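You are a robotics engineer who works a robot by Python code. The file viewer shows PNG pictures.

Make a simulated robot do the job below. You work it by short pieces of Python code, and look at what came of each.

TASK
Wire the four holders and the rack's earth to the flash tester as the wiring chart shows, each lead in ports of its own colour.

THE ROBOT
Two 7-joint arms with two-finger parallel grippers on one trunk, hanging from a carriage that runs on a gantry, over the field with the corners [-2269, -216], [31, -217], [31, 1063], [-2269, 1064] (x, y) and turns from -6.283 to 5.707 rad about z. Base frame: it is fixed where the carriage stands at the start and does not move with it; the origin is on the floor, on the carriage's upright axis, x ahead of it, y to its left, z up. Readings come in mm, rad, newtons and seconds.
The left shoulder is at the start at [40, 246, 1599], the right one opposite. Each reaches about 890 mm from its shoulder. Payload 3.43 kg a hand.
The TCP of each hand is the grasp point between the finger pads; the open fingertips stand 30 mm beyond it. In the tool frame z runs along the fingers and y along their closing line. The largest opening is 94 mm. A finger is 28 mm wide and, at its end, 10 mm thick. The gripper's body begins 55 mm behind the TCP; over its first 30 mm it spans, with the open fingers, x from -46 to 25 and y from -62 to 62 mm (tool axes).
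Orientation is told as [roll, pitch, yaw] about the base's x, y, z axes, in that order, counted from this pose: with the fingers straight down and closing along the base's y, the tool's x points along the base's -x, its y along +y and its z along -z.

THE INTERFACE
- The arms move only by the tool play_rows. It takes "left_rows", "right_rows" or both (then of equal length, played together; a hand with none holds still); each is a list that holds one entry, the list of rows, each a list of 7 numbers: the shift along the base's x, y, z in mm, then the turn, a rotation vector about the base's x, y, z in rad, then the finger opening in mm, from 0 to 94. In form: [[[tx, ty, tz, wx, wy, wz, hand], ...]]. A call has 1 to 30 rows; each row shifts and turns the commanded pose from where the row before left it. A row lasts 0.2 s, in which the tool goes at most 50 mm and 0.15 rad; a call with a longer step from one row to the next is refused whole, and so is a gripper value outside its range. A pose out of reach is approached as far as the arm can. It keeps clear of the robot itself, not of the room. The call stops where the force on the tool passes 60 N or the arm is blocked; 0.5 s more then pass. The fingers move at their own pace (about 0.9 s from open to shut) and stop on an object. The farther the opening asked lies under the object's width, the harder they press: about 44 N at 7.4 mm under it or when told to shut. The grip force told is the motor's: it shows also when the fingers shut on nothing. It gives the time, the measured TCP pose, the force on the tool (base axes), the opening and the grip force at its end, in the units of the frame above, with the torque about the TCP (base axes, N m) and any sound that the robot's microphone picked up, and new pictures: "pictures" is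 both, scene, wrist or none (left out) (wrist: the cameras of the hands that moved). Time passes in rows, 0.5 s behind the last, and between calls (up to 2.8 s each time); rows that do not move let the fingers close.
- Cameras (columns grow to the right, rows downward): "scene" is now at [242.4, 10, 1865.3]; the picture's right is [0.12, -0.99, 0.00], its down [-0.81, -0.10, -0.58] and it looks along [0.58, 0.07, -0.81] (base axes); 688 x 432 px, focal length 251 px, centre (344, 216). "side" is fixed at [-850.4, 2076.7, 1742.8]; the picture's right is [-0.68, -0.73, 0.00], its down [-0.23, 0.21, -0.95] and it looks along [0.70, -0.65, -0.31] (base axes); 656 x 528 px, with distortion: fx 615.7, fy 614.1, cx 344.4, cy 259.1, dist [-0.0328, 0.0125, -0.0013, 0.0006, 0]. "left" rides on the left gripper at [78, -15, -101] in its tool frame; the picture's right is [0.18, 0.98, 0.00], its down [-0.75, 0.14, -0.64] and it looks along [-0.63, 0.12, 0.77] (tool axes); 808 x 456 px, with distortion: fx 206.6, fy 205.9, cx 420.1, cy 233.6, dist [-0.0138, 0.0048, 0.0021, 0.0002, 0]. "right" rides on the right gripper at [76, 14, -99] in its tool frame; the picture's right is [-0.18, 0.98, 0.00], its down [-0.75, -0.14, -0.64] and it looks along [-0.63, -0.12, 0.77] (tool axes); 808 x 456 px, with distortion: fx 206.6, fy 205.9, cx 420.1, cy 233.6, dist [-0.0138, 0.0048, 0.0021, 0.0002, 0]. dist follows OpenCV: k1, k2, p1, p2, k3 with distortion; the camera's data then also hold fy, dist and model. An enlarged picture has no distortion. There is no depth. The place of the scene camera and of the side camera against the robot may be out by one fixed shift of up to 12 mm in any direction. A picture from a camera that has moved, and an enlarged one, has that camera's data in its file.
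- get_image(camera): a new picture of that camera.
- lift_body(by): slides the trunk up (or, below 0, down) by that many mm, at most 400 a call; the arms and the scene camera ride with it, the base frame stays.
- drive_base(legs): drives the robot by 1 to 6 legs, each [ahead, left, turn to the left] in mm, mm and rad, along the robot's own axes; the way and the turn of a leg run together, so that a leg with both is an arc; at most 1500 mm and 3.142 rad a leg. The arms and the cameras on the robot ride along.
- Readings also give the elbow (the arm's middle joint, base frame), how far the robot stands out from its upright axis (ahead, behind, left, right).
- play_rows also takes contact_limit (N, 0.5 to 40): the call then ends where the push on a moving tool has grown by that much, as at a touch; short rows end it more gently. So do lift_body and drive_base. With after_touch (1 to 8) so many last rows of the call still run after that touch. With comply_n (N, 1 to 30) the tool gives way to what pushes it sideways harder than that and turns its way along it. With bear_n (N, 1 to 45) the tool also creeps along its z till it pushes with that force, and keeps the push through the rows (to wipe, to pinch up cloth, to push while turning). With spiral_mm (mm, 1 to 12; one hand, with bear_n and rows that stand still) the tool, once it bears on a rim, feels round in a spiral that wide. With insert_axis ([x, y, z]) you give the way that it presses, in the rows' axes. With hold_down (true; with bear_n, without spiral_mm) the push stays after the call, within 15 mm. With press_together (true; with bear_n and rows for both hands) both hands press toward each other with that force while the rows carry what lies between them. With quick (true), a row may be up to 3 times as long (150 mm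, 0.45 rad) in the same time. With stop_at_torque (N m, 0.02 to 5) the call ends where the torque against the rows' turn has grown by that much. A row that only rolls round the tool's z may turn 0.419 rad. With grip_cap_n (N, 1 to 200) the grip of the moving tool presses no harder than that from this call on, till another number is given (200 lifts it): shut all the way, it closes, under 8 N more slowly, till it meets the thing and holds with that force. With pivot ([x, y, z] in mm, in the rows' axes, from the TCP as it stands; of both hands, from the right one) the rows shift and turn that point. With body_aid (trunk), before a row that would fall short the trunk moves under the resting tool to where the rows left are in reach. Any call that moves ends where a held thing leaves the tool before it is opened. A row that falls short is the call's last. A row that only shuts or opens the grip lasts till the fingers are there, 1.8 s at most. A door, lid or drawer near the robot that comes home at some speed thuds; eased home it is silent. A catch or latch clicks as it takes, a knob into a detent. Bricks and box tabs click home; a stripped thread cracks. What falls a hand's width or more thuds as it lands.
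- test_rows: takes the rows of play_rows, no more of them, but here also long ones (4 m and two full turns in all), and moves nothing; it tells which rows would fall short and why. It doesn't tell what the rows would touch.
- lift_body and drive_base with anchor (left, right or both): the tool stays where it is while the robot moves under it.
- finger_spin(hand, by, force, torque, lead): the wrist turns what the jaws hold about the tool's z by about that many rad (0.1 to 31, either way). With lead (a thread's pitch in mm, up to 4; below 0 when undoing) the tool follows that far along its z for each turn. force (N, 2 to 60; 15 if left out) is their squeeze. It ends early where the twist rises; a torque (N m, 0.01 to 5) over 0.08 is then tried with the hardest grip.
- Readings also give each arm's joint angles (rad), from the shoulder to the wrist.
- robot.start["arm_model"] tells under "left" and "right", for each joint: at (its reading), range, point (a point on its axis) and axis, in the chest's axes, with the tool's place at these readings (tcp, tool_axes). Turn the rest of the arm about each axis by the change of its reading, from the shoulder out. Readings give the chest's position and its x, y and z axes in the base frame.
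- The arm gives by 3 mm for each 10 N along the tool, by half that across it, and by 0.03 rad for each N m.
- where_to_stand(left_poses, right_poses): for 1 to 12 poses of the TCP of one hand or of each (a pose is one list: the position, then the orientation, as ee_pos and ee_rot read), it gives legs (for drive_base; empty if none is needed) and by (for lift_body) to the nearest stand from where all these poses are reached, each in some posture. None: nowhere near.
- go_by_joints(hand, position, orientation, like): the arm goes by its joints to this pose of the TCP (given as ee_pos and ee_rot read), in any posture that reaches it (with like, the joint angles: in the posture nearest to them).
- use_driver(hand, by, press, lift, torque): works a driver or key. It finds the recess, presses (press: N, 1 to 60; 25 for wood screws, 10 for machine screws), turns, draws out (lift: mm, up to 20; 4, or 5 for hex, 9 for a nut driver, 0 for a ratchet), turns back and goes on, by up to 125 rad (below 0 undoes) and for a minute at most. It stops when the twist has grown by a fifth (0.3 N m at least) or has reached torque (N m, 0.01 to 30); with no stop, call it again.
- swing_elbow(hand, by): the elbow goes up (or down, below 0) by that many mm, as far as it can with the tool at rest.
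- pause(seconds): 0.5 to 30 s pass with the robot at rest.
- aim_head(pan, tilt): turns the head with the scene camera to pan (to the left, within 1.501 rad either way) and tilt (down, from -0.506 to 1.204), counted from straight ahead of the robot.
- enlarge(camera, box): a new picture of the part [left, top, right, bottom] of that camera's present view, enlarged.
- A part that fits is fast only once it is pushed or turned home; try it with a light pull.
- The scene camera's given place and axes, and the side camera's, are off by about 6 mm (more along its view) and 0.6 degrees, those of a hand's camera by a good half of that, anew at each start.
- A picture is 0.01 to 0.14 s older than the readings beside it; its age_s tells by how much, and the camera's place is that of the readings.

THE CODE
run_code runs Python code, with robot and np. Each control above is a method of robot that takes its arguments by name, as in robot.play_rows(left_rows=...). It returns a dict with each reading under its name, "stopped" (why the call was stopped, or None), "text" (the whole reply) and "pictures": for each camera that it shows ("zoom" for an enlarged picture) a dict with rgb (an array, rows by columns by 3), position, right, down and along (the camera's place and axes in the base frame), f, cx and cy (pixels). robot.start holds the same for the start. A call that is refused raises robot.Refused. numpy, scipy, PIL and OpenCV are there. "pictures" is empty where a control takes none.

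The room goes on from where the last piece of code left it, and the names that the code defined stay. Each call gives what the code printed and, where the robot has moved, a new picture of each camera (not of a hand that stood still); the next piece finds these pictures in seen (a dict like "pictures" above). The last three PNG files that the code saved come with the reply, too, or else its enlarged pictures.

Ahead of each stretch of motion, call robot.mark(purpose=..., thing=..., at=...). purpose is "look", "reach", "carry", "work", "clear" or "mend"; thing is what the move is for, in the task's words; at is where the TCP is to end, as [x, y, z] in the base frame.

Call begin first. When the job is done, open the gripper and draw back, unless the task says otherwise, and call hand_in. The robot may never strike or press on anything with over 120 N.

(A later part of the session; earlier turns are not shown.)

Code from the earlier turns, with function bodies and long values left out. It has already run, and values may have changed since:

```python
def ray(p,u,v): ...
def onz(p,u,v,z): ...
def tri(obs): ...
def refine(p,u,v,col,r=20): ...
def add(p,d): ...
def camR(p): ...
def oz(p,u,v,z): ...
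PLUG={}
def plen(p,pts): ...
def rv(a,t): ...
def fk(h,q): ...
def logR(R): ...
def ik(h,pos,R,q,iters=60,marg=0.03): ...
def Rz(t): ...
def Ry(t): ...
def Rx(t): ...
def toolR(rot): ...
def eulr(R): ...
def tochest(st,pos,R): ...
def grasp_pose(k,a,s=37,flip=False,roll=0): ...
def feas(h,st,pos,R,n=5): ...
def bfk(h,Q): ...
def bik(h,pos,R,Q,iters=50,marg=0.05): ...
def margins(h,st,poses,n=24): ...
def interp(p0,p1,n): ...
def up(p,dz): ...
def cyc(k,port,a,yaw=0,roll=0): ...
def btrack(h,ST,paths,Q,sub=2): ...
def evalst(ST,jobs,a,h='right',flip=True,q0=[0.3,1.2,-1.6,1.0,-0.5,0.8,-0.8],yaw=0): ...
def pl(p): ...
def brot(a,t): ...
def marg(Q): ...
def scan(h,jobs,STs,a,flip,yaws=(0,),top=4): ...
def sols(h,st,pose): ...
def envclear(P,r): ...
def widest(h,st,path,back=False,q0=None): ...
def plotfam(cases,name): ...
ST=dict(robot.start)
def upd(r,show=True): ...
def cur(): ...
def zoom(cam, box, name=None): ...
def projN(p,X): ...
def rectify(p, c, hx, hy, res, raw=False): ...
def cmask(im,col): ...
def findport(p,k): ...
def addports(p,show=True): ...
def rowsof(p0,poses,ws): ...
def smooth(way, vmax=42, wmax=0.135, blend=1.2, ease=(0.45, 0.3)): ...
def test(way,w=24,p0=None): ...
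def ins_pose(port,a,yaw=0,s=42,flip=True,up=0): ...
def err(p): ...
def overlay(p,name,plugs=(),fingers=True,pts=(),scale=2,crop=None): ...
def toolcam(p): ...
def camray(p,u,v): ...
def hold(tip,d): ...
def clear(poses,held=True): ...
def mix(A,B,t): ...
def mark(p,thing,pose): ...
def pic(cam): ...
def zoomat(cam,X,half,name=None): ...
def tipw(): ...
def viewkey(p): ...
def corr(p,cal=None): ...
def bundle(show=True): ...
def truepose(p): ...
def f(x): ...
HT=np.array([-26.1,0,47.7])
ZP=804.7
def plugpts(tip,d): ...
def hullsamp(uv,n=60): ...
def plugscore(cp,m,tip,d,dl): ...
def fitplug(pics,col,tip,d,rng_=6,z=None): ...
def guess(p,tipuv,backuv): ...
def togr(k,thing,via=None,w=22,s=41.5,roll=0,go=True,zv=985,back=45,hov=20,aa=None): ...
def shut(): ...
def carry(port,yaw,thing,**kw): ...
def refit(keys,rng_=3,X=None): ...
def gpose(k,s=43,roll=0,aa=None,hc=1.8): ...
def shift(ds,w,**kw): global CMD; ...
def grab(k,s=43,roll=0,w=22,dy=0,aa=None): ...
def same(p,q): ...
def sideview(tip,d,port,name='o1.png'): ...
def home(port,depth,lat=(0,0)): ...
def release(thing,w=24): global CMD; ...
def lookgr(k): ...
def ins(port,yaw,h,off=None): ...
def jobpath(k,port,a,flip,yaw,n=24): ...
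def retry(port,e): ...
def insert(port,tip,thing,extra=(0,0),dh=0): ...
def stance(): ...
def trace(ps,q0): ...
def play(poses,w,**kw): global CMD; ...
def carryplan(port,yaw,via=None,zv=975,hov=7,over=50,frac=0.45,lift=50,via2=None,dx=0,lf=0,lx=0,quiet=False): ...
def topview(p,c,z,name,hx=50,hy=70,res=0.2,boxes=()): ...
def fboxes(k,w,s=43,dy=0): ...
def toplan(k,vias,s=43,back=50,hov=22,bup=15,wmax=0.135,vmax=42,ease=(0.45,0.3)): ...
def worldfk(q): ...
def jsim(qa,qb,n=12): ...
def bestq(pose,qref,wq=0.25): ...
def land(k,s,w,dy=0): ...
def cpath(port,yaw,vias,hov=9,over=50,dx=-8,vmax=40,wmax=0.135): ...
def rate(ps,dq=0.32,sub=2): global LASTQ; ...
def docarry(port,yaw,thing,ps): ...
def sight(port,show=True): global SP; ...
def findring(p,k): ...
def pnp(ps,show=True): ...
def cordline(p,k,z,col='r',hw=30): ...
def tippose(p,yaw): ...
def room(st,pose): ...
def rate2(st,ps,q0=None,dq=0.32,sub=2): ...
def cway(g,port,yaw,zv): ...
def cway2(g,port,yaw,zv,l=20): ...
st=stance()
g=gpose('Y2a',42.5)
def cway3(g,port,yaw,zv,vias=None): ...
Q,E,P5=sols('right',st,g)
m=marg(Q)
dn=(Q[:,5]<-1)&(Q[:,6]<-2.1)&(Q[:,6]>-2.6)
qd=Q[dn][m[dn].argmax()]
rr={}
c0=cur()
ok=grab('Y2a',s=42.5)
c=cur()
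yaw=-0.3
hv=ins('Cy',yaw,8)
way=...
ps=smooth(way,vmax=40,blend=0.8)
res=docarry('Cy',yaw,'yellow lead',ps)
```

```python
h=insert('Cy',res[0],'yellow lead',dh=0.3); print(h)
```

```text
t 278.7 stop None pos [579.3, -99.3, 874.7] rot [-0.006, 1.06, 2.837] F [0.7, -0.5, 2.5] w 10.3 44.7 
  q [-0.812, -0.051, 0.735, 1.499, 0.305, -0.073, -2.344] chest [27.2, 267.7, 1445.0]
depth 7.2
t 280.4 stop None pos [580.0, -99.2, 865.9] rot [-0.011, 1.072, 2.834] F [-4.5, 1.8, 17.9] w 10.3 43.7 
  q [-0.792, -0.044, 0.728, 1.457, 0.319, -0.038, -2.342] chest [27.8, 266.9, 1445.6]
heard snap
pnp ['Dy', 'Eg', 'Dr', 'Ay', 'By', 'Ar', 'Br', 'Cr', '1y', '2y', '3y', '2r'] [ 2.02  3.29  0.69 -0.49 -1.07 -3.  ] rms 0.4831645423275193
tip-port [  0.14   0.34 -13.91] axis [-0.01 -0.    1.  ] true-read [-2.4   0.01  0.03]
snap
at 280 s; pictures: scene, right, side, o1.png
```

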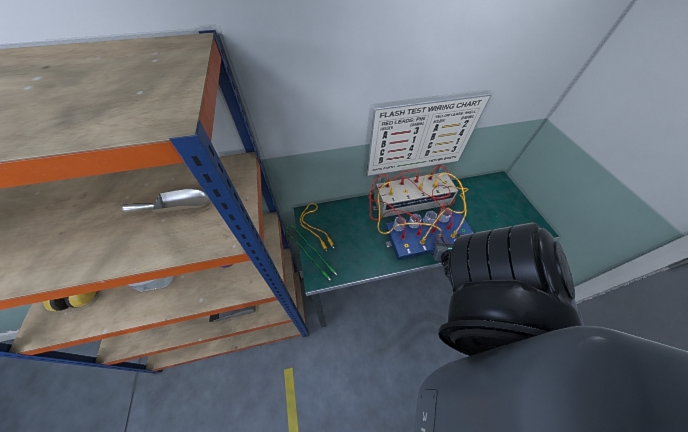

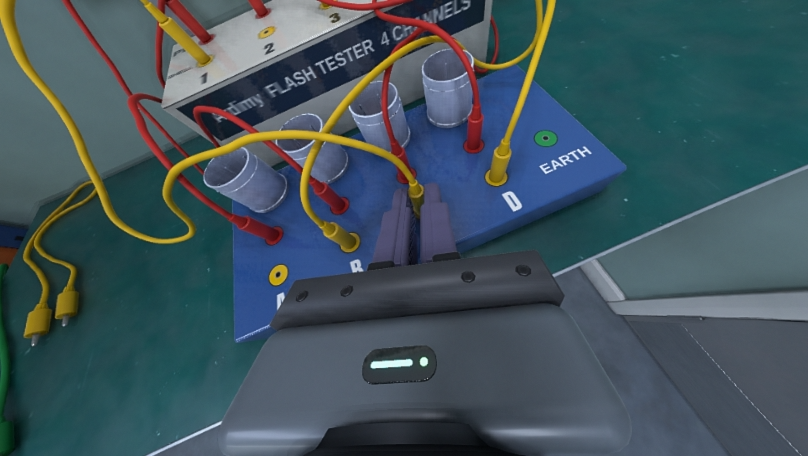

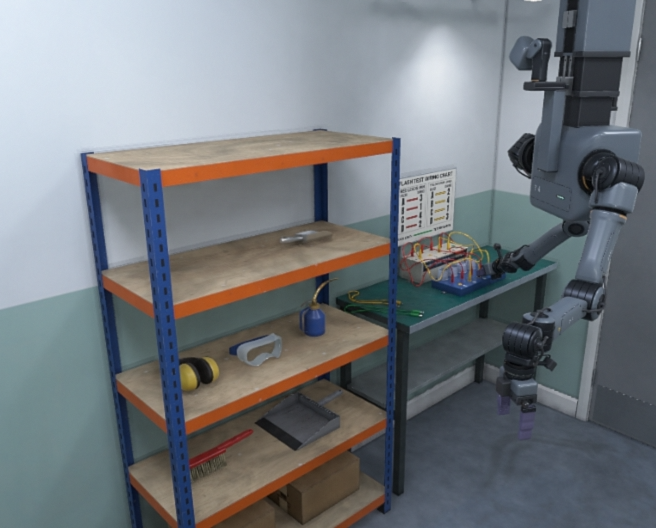

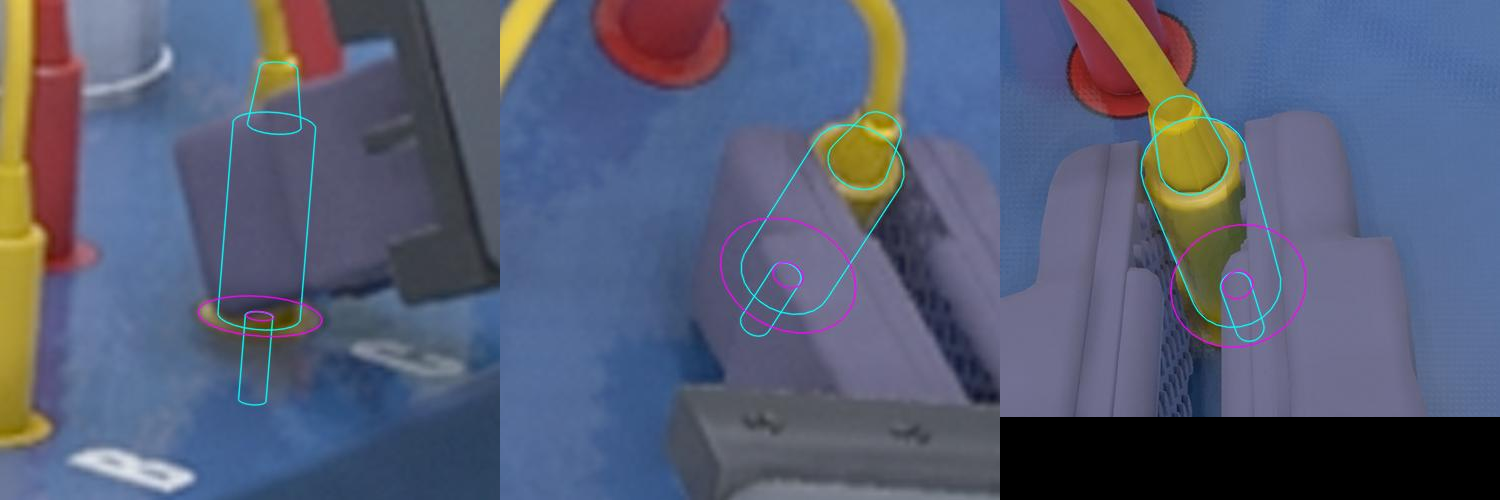

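```python
release('yellow lead'); zoom('right',[365,160,475,230],'w1.png')
w2=refit(['Y1a','Y1b'],3)
st=stance(); c=cur(); g=gpose('Y1b',42.5)
b=(c[0]-55*c[1][:,2]+[0,0,15],c[1])
def best(st,pose,neg=True):
    Q,E,P5=sols('right',st,pose)
    if not len(Q): return None
    m=marg(Q); dn=(Q[:,5]<-1)&(Q[:,6]<0); upb=Q[:,5]>-0.5
    return (Q[dn][m[dn].argmax()].round(2),m[dn].max().round(2)) if dn.any() else None, (m[upb].max().round(2) if upb.any() else None)
for dz in (30,45,60,75,90):
    s2=(st[0],st[1],st[2]-dz,st[3])
    for k in ('Y1b','Y1a'): print(dz,k,best(s2,gpose(k,42.5)),best(s2,up(gpose(k,42.5),20)))
```

```text
t 281.4 stop None pos [577.9, -100.7, 867.6] rot [-0.009, 1.054, 2.829] F [-0.1, 0.1, -0.2] w 24.4 0.2 
  q [-0.799, -0.044, 0.73, 1.471, 0.311, -0.066, -2.339] chest [27.5, 267.2, 1445.4]
Y1a plug [666.93 344.24 804.7 ] deg 14.3 score 0.6
Y1b plug [674.52 313.32 804.7 ] deg 14.2 score 0.56
30 Y1b None ((array([ 0.7 ,  0.54,  0.57,  0.22, -0.18, -1.6 , -2.93]), np.float64(0.07)), None)
30 Y1a None None
45 Y1b None ((array([ 0.64,  0.53,  0.65,  0.35, -0.45, -1.69, -2.7 ]), np.float64(0.3)), None)
45 Y1a None ((array([ 0.68,  0.5 ,  0.61,  0.32, -0.4 , -1.67, -2.7 ]), np.float64(0.29)), None)
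60 Y1b ((array([ 0.65,  0.53,  0.63,  0.32, -0.39, -1.67, -2.75]), np.float64(0.25)), None) ((array([ 0.64,  0.54,  0.7 ,  0.36, -0.67, -1.73, -2.51]), np.float64(0.27)), None)
60 Y1a ((array([ 0.7 ,  0.5 ,  0.58,  0.28, -0.31, -1.64, -2.78]), np.float64(0.23)), None) ((array([ 0.67,  0.5 ,  0.67,  0.37, -0.6 , -1.73, -2.52]), np.float64(0.27)), None)
75 Y1b ((array([ 0.65,  0.55,  0.68,  0.33, -0.62, -1.71, -2.55]), np.float64(0.3)), None) ((array([ 0.68,  0.59,  0.71,  0.29, -0.87, -1.74, -2.33]), np.float64(0.25)), None)
75 Y1a ((array([ 0.69,  0.51,  0.63,  0.32, -0.57, -1.69, -2.55]), np.float64(0.28)), None) ((array([ 0.71,  0.54,  0.68,  0.3 , -0.82, -1.74, -2.33]), np.float64(0.26)), None)
90 Y1b ((array([ 0.67,  0.57,  0.71,  0.31, -0.81, -1.73, -2.38]), np.float64(0.27)), None) ((array([ 0.7 ,  0.59,  0.77,  0.29, -1.  , -1.8 , -2.21]), np.float64(0.21)), None)
90 Y1a ((array([ 0.7 ,  0.53,  0.68,  0.32, -0.76, -1.73, -2.38]), np.float64(0.27)), None) ((array([ 0.72,  0.55,  0.74,  0.31, -0.95, -1.8 , -2.21]), np.float64(0.21)), None)
at 281 s; pictures: scene, right, side, w1.png, o3.png
```

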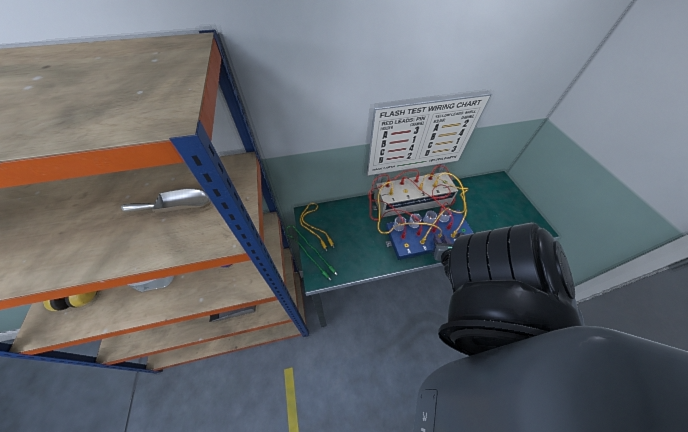

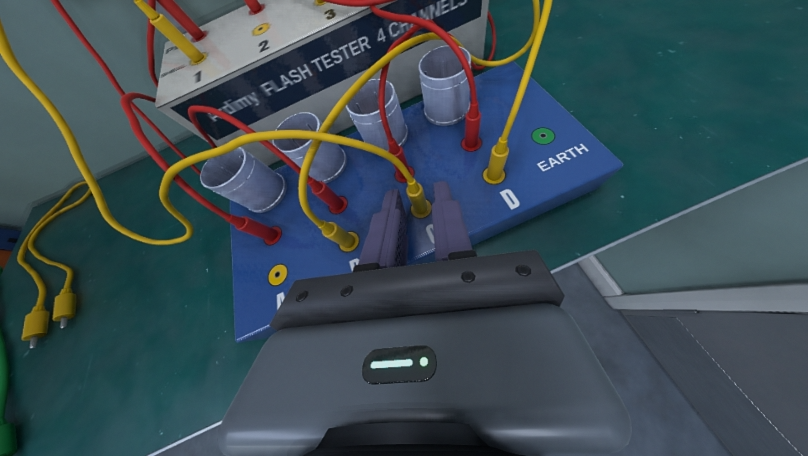

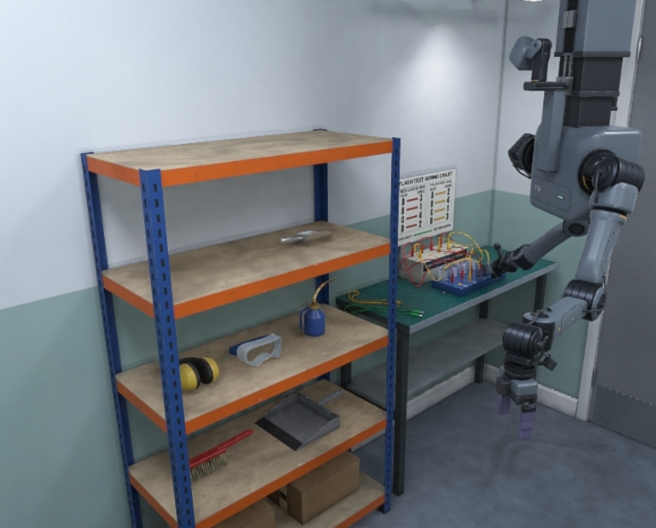

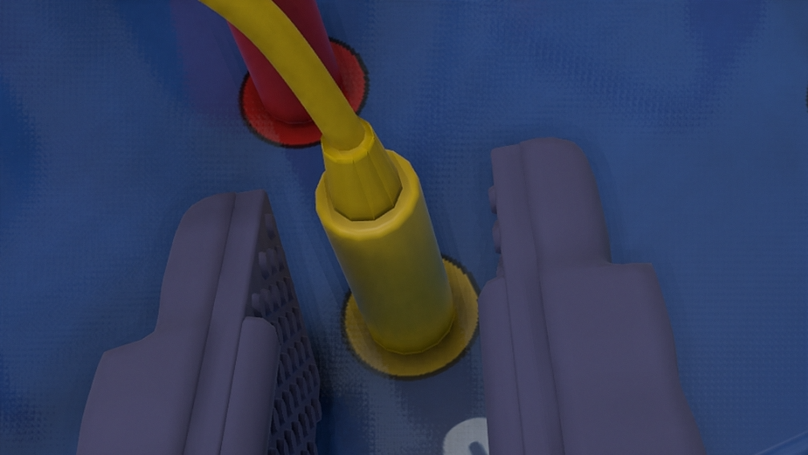

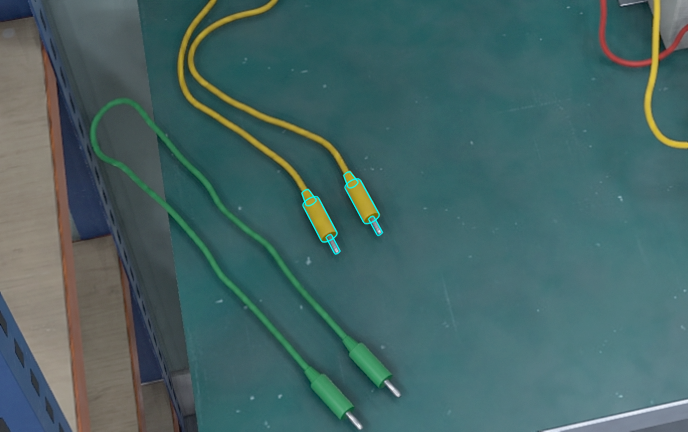

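```python
DZ=75; gh=up(g,22+DZ)
way=[c,b,(np.array([560,60,965.]),mix(c[1],g[1],0.2)),(np.array([670,270,965.]),mix(c[1],g[1],0.6)),gh]
ps=smooth(way); m,ms=rate(ps); print(len(ps),m,ms[::2],LASTQ.round(2),test(ps),clear(ps[2:],False)); qh=LASTQ.copy()
s2=(st[0],st[1],st[2]-DZ,st[3])
m,ms,qg=rate2(s2,[up(g,22),up(g,10),g],qh); print(m,qg)
for yaw in (0,0.15,-0.15):
    hv=ins('2y',yaw,8)
    way=[g,(g[0]+[0,0,22],mix(g[1],hv[1],0.04)),(g[0]+[-5,-20,85],mix(g[1],hv[1],0.35)),(np.array([725,170,1045.]),mix(g[1],hv[1],0.8)),(hv[0]+[-15,15,95],hv[1]),hv]
    p2=smooth(way,vmax=40,blend=0.8); m,ms,q=rate2(s2,[g]+p2+[ins('2y',yaw,-14)],qg); print(yaw,len(p2),m,ms[::3],q,clear(p2[1:-2]))
print([p[0].round() for p in ps])
```

```text
18 0.08 [0.32, 0.25, 0.22, 0.2, 0.23, 0.45, 0.32, 0.39, 0.46, 0.52, 0.43, 0.41, 0.49, 0.47, 0.43, 0.39, 0.27, 0.25] [ 0.54  0.41  0.73  0.7  -0.29 -1.9  -2.85] every row is in reach {}
0.15 [ 0.58  0.47  0.7   0.52 -0.37 -1.79 -2.77]
0 19 0.1 [0.21, 0.1, 0.13, 0.2, 0.28, 0.39, 0.46, 0.41, 0.47, 0.57, 0.6, 0.54, 0.53, 0.53] [-0.25  0.18  1.42  1.47 -0.51 -0.43 -2.85] {'bench': (37, 0), 'tester': (44, 15)}
0.15 19 0.1 [0.21, 0.1, 0.13, 0.2, 0.28, 0.38, 0.38, 0.43, 0.51, 0.61, 0.6, 0.53, 0.53, 0.53] [-0.29  0.25  1.47  1.37 -0.7  -0.33 -2.85] {'bench': (37, 0), 'tester': (44, 15)}
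-0.15 19 0.1 [0.21, 0.1, 0.13, 0.19, 0.27, 0.38, 0.47, 0.41, 0.44, 0.52, 0.6, 0.57, 0.56, 0.56] [-0.23  0.14  1.33  1.53 -0.28 -0.49 -2.85] {'bench': (36, 0), 'tester': (44, 15)}
[array([565., -97., 880.]), array([545., -81., 903.]), array([540., -48., 924.]), array([547., -11., 938.]), array([554.,  26., 952.]), array([565.,  63., 961.]), array([581., 100., 965.]), array([599., 135., 965.]), array([618., 171., 965.]), array([637., 206., 965.]), array([655., 241., 965.]), array([671., 269., 962.]), array([683., 284., 956.]), array([692., 295., 949.]), array([702., 305., 943.]), array([710., 315., 937.]), array([716., 321., 932.]), array([719., 324., 930.])]
at 281 s; pictures: scene, side
```

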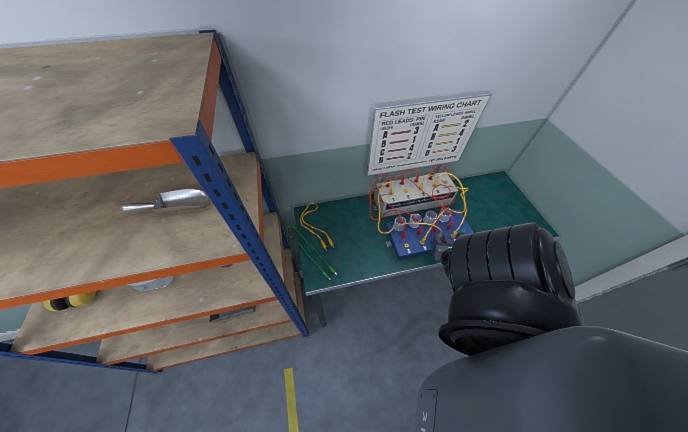

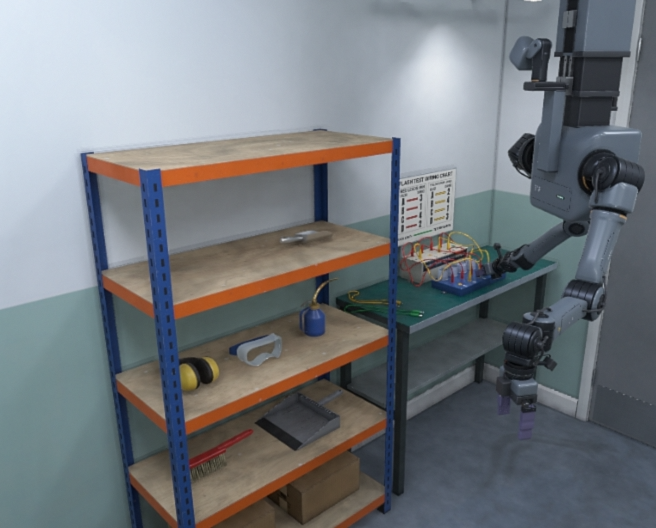

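```python
DZ=68; gh=up(g,22+DZ)
way=[c,b,(np.array([560,60,965.]),mix(c[1],g[1],0.2)),(np.array([672,275,958.]),mix(c[1],g[1],0.6)),gh]
ps=smooth(way); t=test(ps); print(t)
if t=='every row is in reach':
    mark('reach','yellow lead',g); play(ps,[24,24,24]+[22]*(len(ps)-3)); print(err(ps[-1]))
    upd(robot.lift_body(by=-DZ)); CMD=None; print(err(up(g,22)),ST['right_elbow']); lookgr('Y1b')
```

```text
every row is in reach
t 285.4 stop None pos [719.2, 324.6, 923.0] rot [-0.003, -0.525, -2.891] F [0.7, 0.2, -0.1] w 22.6 0.1 
  q [0.576, 0.459, 0.756, 0.576, -0.471, -1.848, -2.7] chest [26.7, 267.7, 1445.8]
(array([ 0.69,  0.15, -0.48]), array([2.17, 2.  , 1.25]))
t 286.8 stop None pos [720.6, 324.2, 856.8] rot [-0.005, -0.522, -2.89] F [-0.4, 0.0, 0.0] w 22.6 0.1 
  q [0.572, 0.454, 0.761, 0.588, -0.475, -1.852, -2.697] chest [27.2, 268.9, 1377.1]
(array([ 2.09, -0.25,  1.32]), array([ 4.59, -0.48,  1.25])) [493.2, 241.1, 1141.4]
hand plug [676.37 312.75 804.7 ] deg 13.8 score 0.73
scene plug [674.67 314.17 804.7 ] deg 10.9 score 0.47
at 287 s; pictures: scene, right, left, side, o1.png
```

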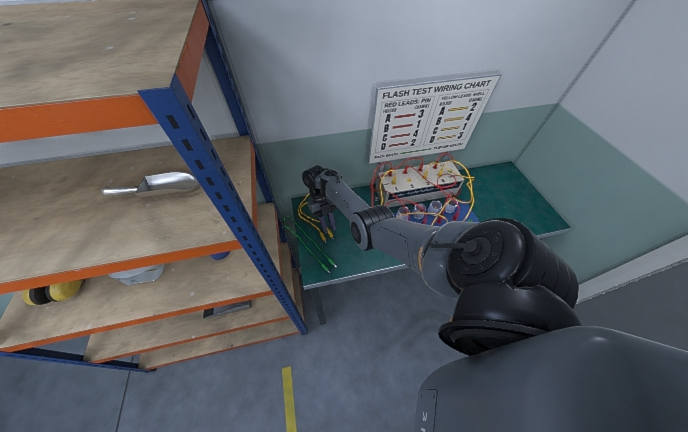

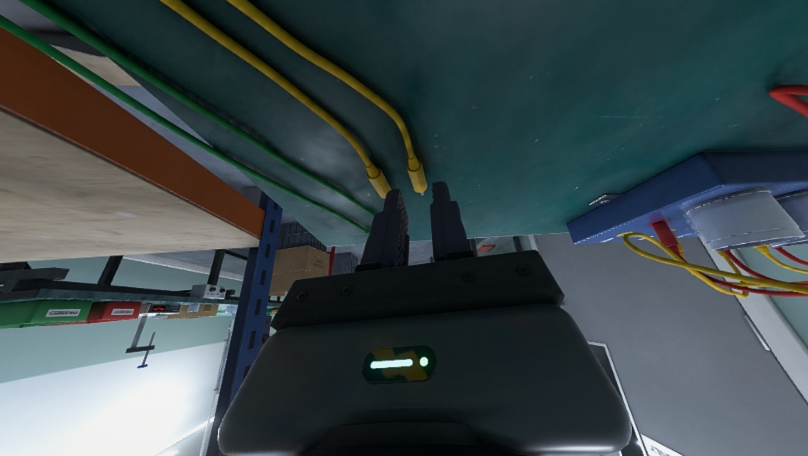

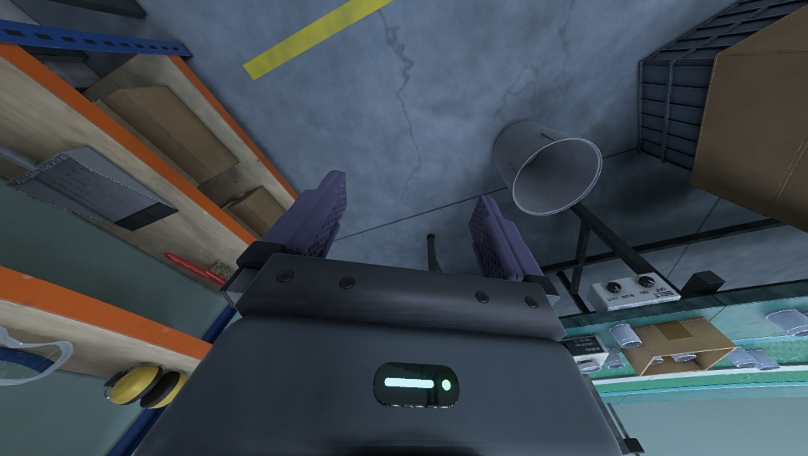

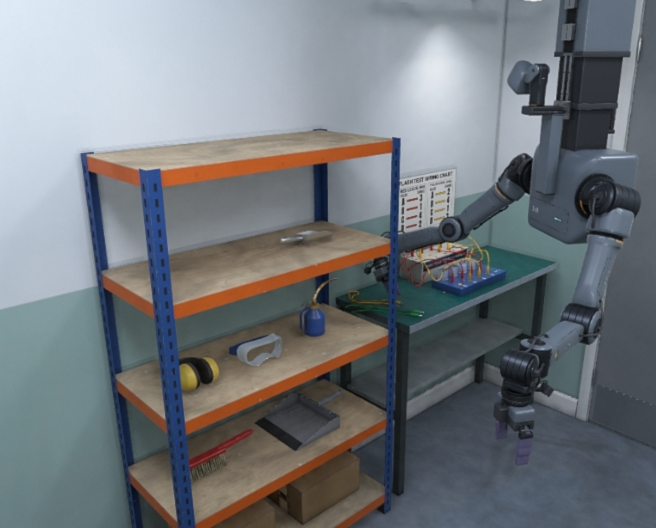

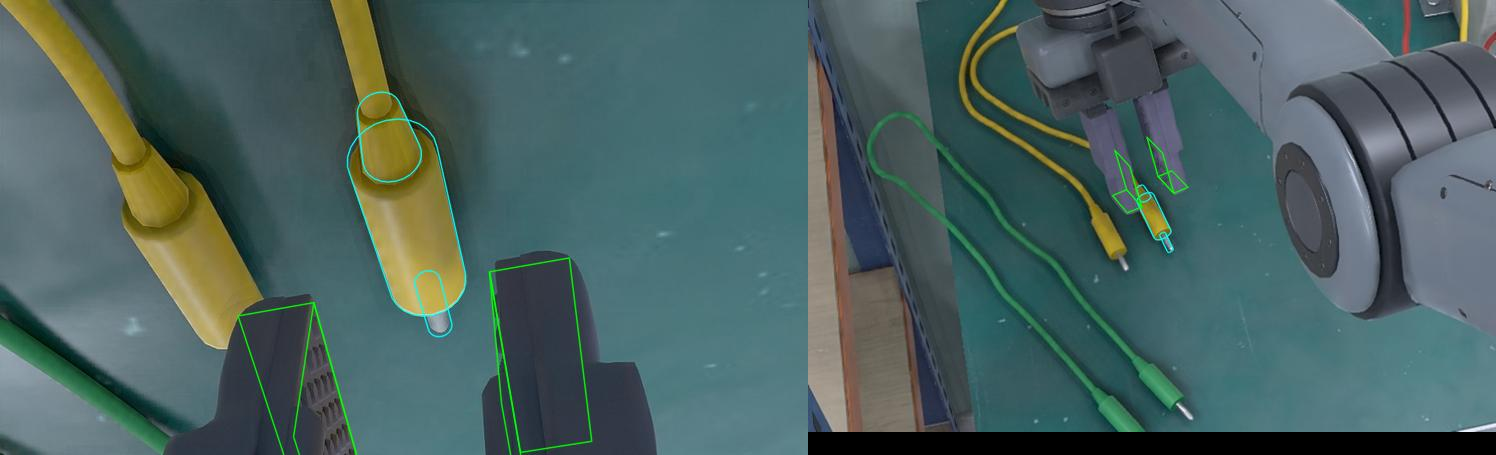

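```python
print(test([up(g,-5)]))
ok=grab('Y1b',s=42.5); print(ok,PLUG['Y1b'])
c=cur(); yaw=-0.1; hv=ins('2y',yaw,8)
way=[c,(c[0]+[0,0,20],mix(c[1],hv[1],0.05)),(c[0]+[-5,-20,80],mix(c[1],hv[1],0.37)),(np.array([720,190,1060.]),mix(c[1],hv[1],0.8)),(hv[0]+[-25,25,110],hv[1]),hv]
ps=smooth(way,vmax=40,blend=0.8); print(len(ps),rate(ps+[ins('2y',yaw,-14)])[0],clear(ps[1:-2]),test(ps+[ins('2y',yaw,-18)],0)); print([(p[0]+p[1]@HT).round() for p in ps])
zoomat('side',np.array([780,40,930.]),45,'w3.png')
```

```text
every row is in reach
plug [676.38 312.74 804.7 ] deg 13.9 score 0.73
t 289.2 stop stopped in row 9 (right hand): the force on the tool changed by as much as was asked; the commanded pose now lies on the row's line, as far along as the tool got pos [719.0, 322.7, 833.8] rot [-0.002, -0.524, -2.891] F [-0.4, -1.0, 0.7] w 22.6 0.1 
  q [0.637, 0.534, 0.667, 0.351, -0.504, -1.696, -2.658] chest [26.9, 268.8, 1377.0]
err (array([-0.82, -0.94,  0.32]), array([1.58, 0.81, 4.61]))
t 289.9 stop None pos [719.3, 323.3, 832.7] rot [-0.002, -0.524, -2.891] F [0.1, 0.1, 0.2] w 10.1 44.0 
  q [0.644, 0.539, 0.66, 0.339, -0.49, -1.689, -2.67] chest [27.0, 268.8, 1377.0]
True (array([675.8 , 312.63, 804.7 ]), array([0.97, 0.24, 0.  ]))
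20 0.14 {'bench': (31, 0), 'tester': (42, 16)} every row is in reach
[array([676., 312., 815.]), array([679., 310., 828.]), array([682., 306., 838.]), array([686., 302., 849.]), array([691., 297., 861.]), array([697., 283., 881.]), array([704., 263., 907.]), array([712., 242., 933.]), array([720., 222., 960.]), array([728., 201., 988.]), array([ 740.,  169., 1007.]), array([ 753.,  132., 1009.]), array([ 766.,   96., 1011.]), array([ 779.,   59., 1012.]), array([ 792.,   22., 1014.]), array([ 806.,  -12., 1005.]), array([815., -25., 971.]), array([823., -32., 939.]), array([828., -37., 917.]), array([830., -40., 906.])]
at 290 s; pictures: scene, right, side, w1.png, w3.png
```

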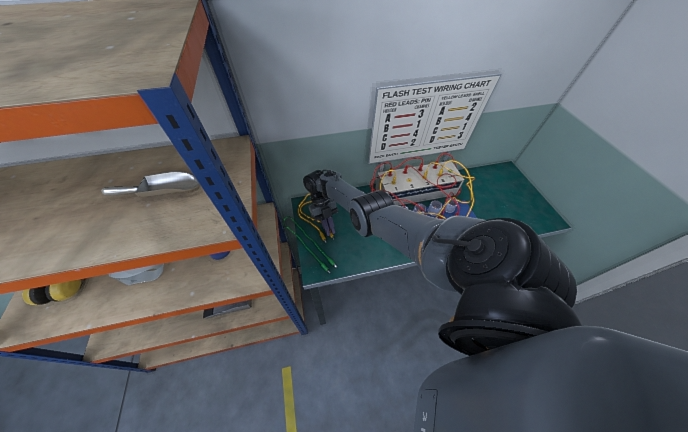

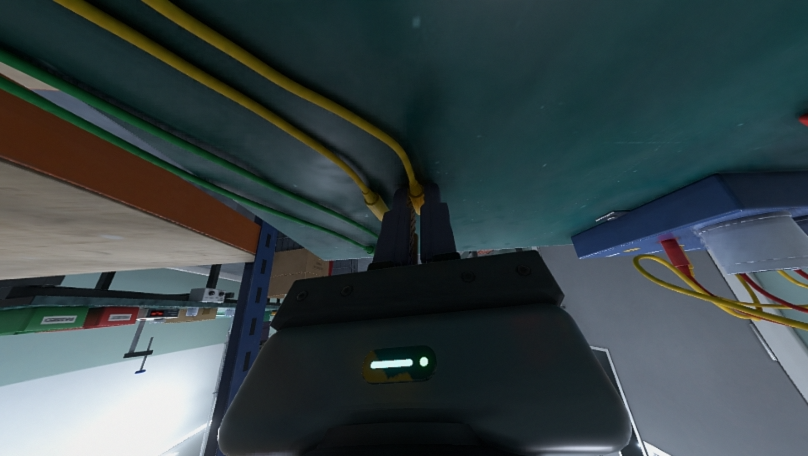

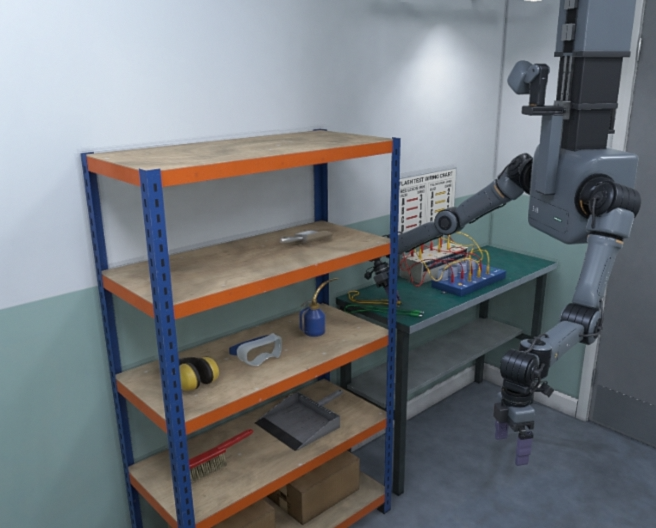

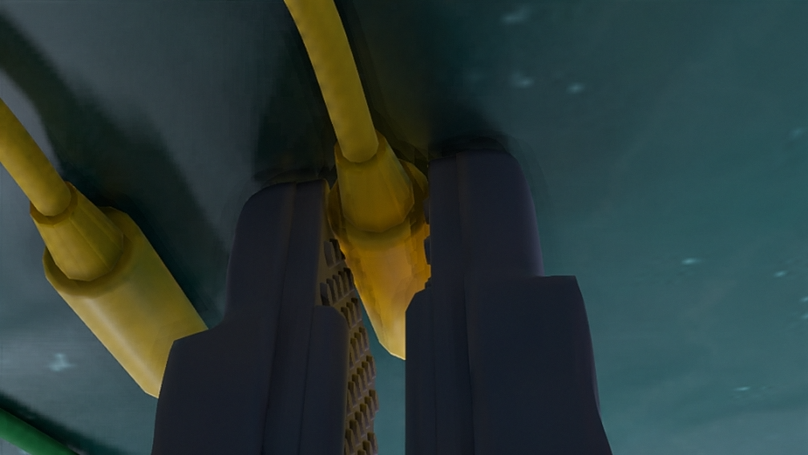

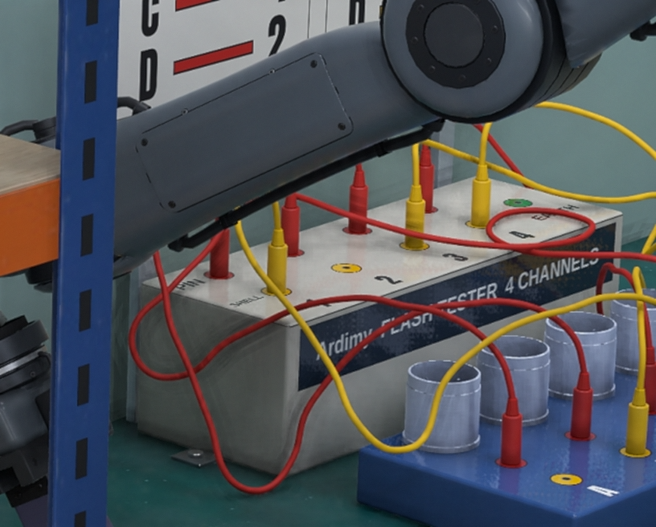

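```python
res=docarry('2y',yaw,'yellow lead',ps)
```

```text
20 room 0.14 {'bench': (31, 0), 'tester': (42, 16)} every row is in reach
t 294.4 stop None pos [803.4, -36.5, 953.3] rot [0.005, 1.063, 3.05] F [0.8, -0.3, 0.2] w 10.0 44.3 
  q [-0.728, 0.386, 0.92, 1.564, -0.068, -0.408, -2.243] chest [27.0, 268.8, 1377.0]
(array([1.83, 0.48, 1.07]), array([-2.78, -3.47,  4.04])) [293.4, -65.8, 1138.7]
pnp ['3y', '4y', 'Tg', '3r', '4r', '1y', '1r'] [ 1.39  2.54  0.84 -1.74  0.09 -1.56] rms 0.1922450019163341
tip-port [1.23 0.6  7.46] axis [-0.  0.  1.] true-read [-2.52  0.67 -1.69]
at 295 s; pictures: scene, right, side, o1.png
```

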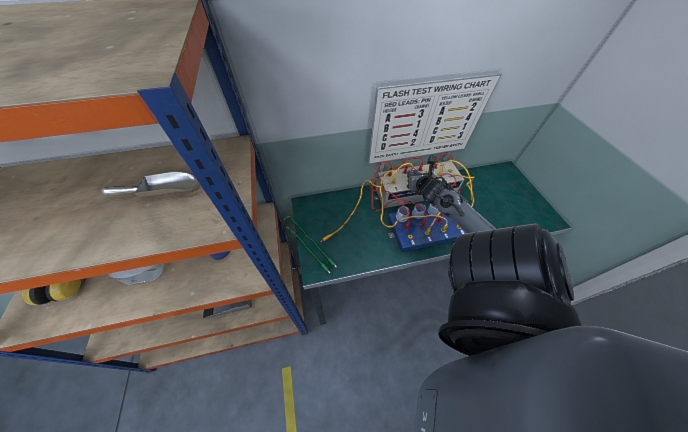

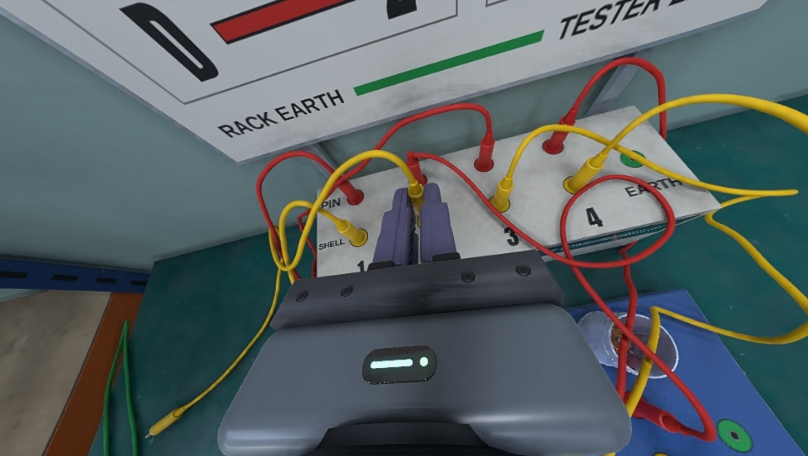

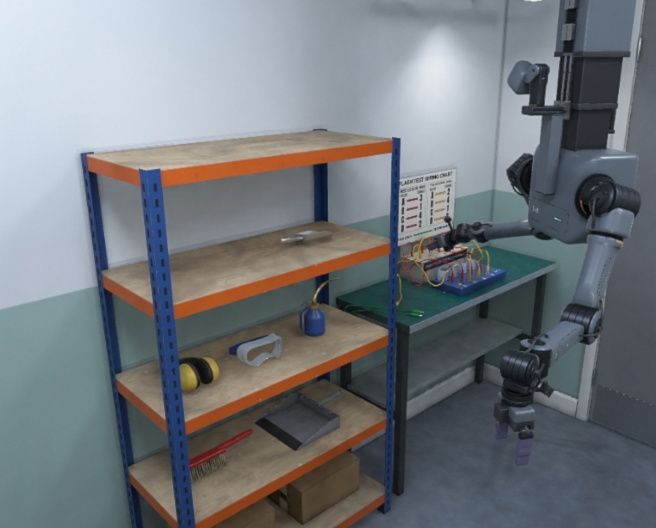

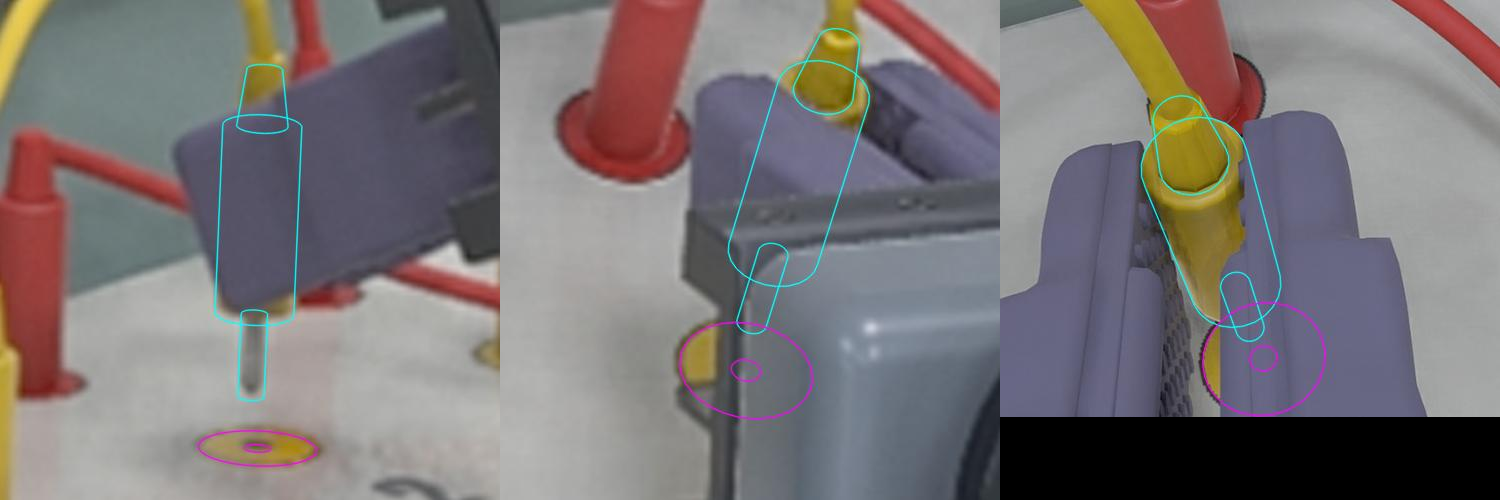

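```python
h=insert('2y',res[0],'yellow lead',dh=0.8); print(h)
```

```text
t 295.4 stop None pos [801.3, -38.3, 946.1] rot [0.003, 1.063, 3.048] F [0.1, 0.9, -0.8] w 10.0 43.4 
  q [-0.723, 0.384, 0.908, 1.545, -0.056, -0.391, -2.248] chest [26.8, 268.8, 1377.0]
tip-port [-0.11 -0.93 -0.01] axis [0. 0. 1.] true-read [-1.65  0.93 -1.88]
t 297.1 stop None pos [801.4, -36.4, 939.2] rot [0.003, 1.063, 3.05] F [-1.4, -0.3, 3.7] w 10.0 43.6 
  q [-0.716, 0.382, 0.895, 1.532, -0.042, -0.38, -2.255] chest [27.0, 268.7, 1377.0]
depth 6.1
t 298.6 stop None pos [801.6, -36.3, 930.8] rot [0.009, 1.075, 3.05] F [-3.9, -0.1, 10.8] w 10.0 44.2 
  q [-0.7, 0.382, 0.873, 1.501, -0.01, -0.353, -2.271] chest [27.3, 268.4, 1377.0]
heard snap
pnp ['3y', '4y', 'Tg', '2r', '3r', '4r', '1y', '1r'] [ 1.36  1.61 -0.67 -0.62  0.8  -2.22] rms 0.17706836111001117
tip-port [  1.08  -0.06 -14.77] axis [-0.01  0.01  1.  ] true-read [-1.42 -0.02 -1.78]
snap
at 299 s; pictures: scene, right, side, o1.png
```

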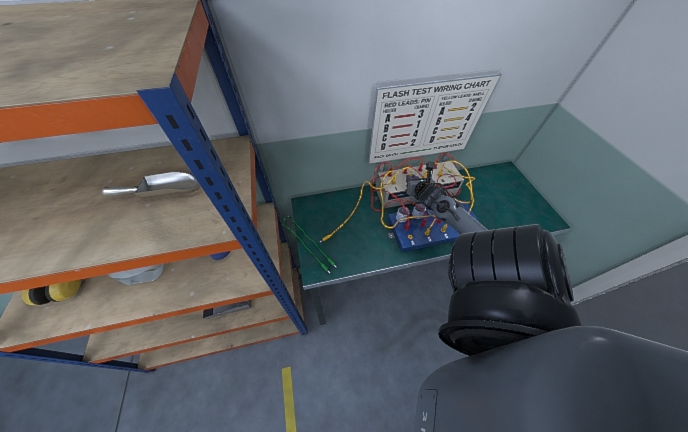

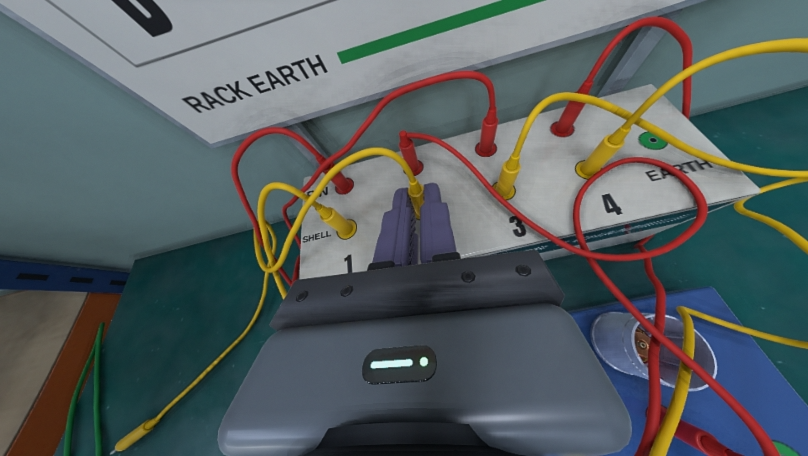

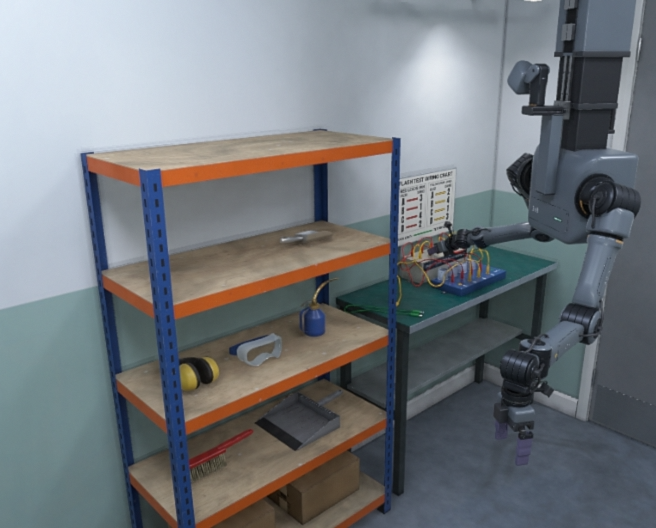

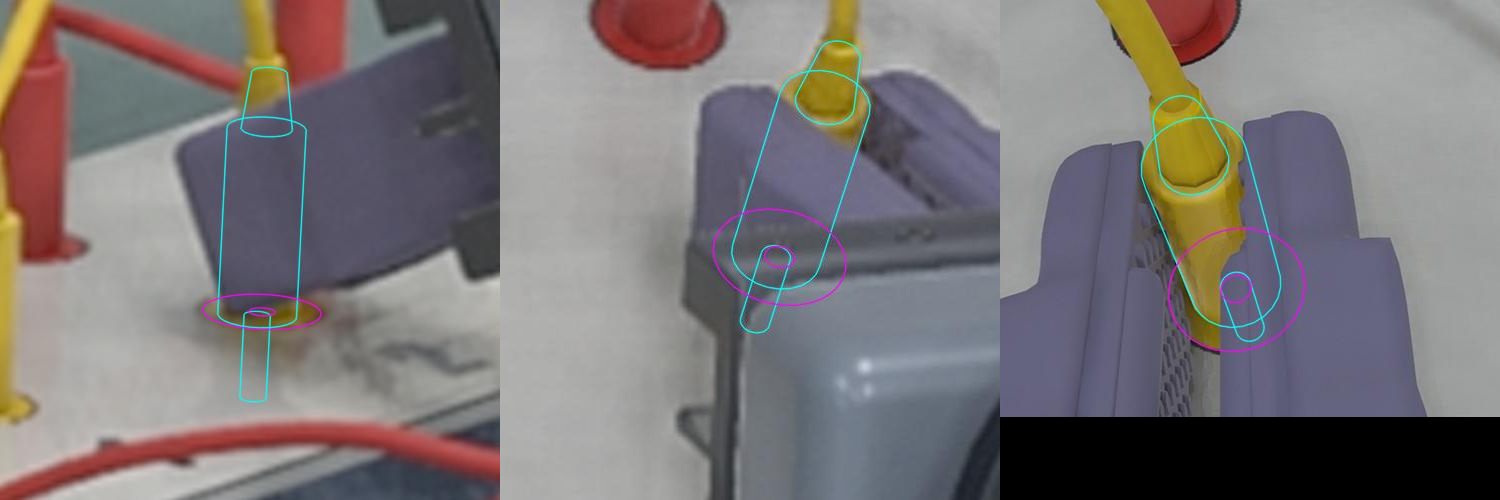

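```python
release('yellow lead'); zoom('right',[365,160,475,230],'w1.png')
w2=zoomat('scene',np.array([700,340,ZP]),57,'w2.png')
zoomat('side',np.array([740,250,860.]),60,'w3.png')
```

```text
t 299.5 stop None pos [800.8, -35.5, 927.5] rot [-0.004, 1.06, 3.04] F [0.1, -0.4, 1.0] w 24.1 0.0 
  q [-0.7, 0.386, 0.874, 1.497, -0.024, -0.36, -2.262] chest [27.0, 268.7, 1376.9]
at 300 s; pictures: scene, right, side, w1.png, w2.png, w3.png
```

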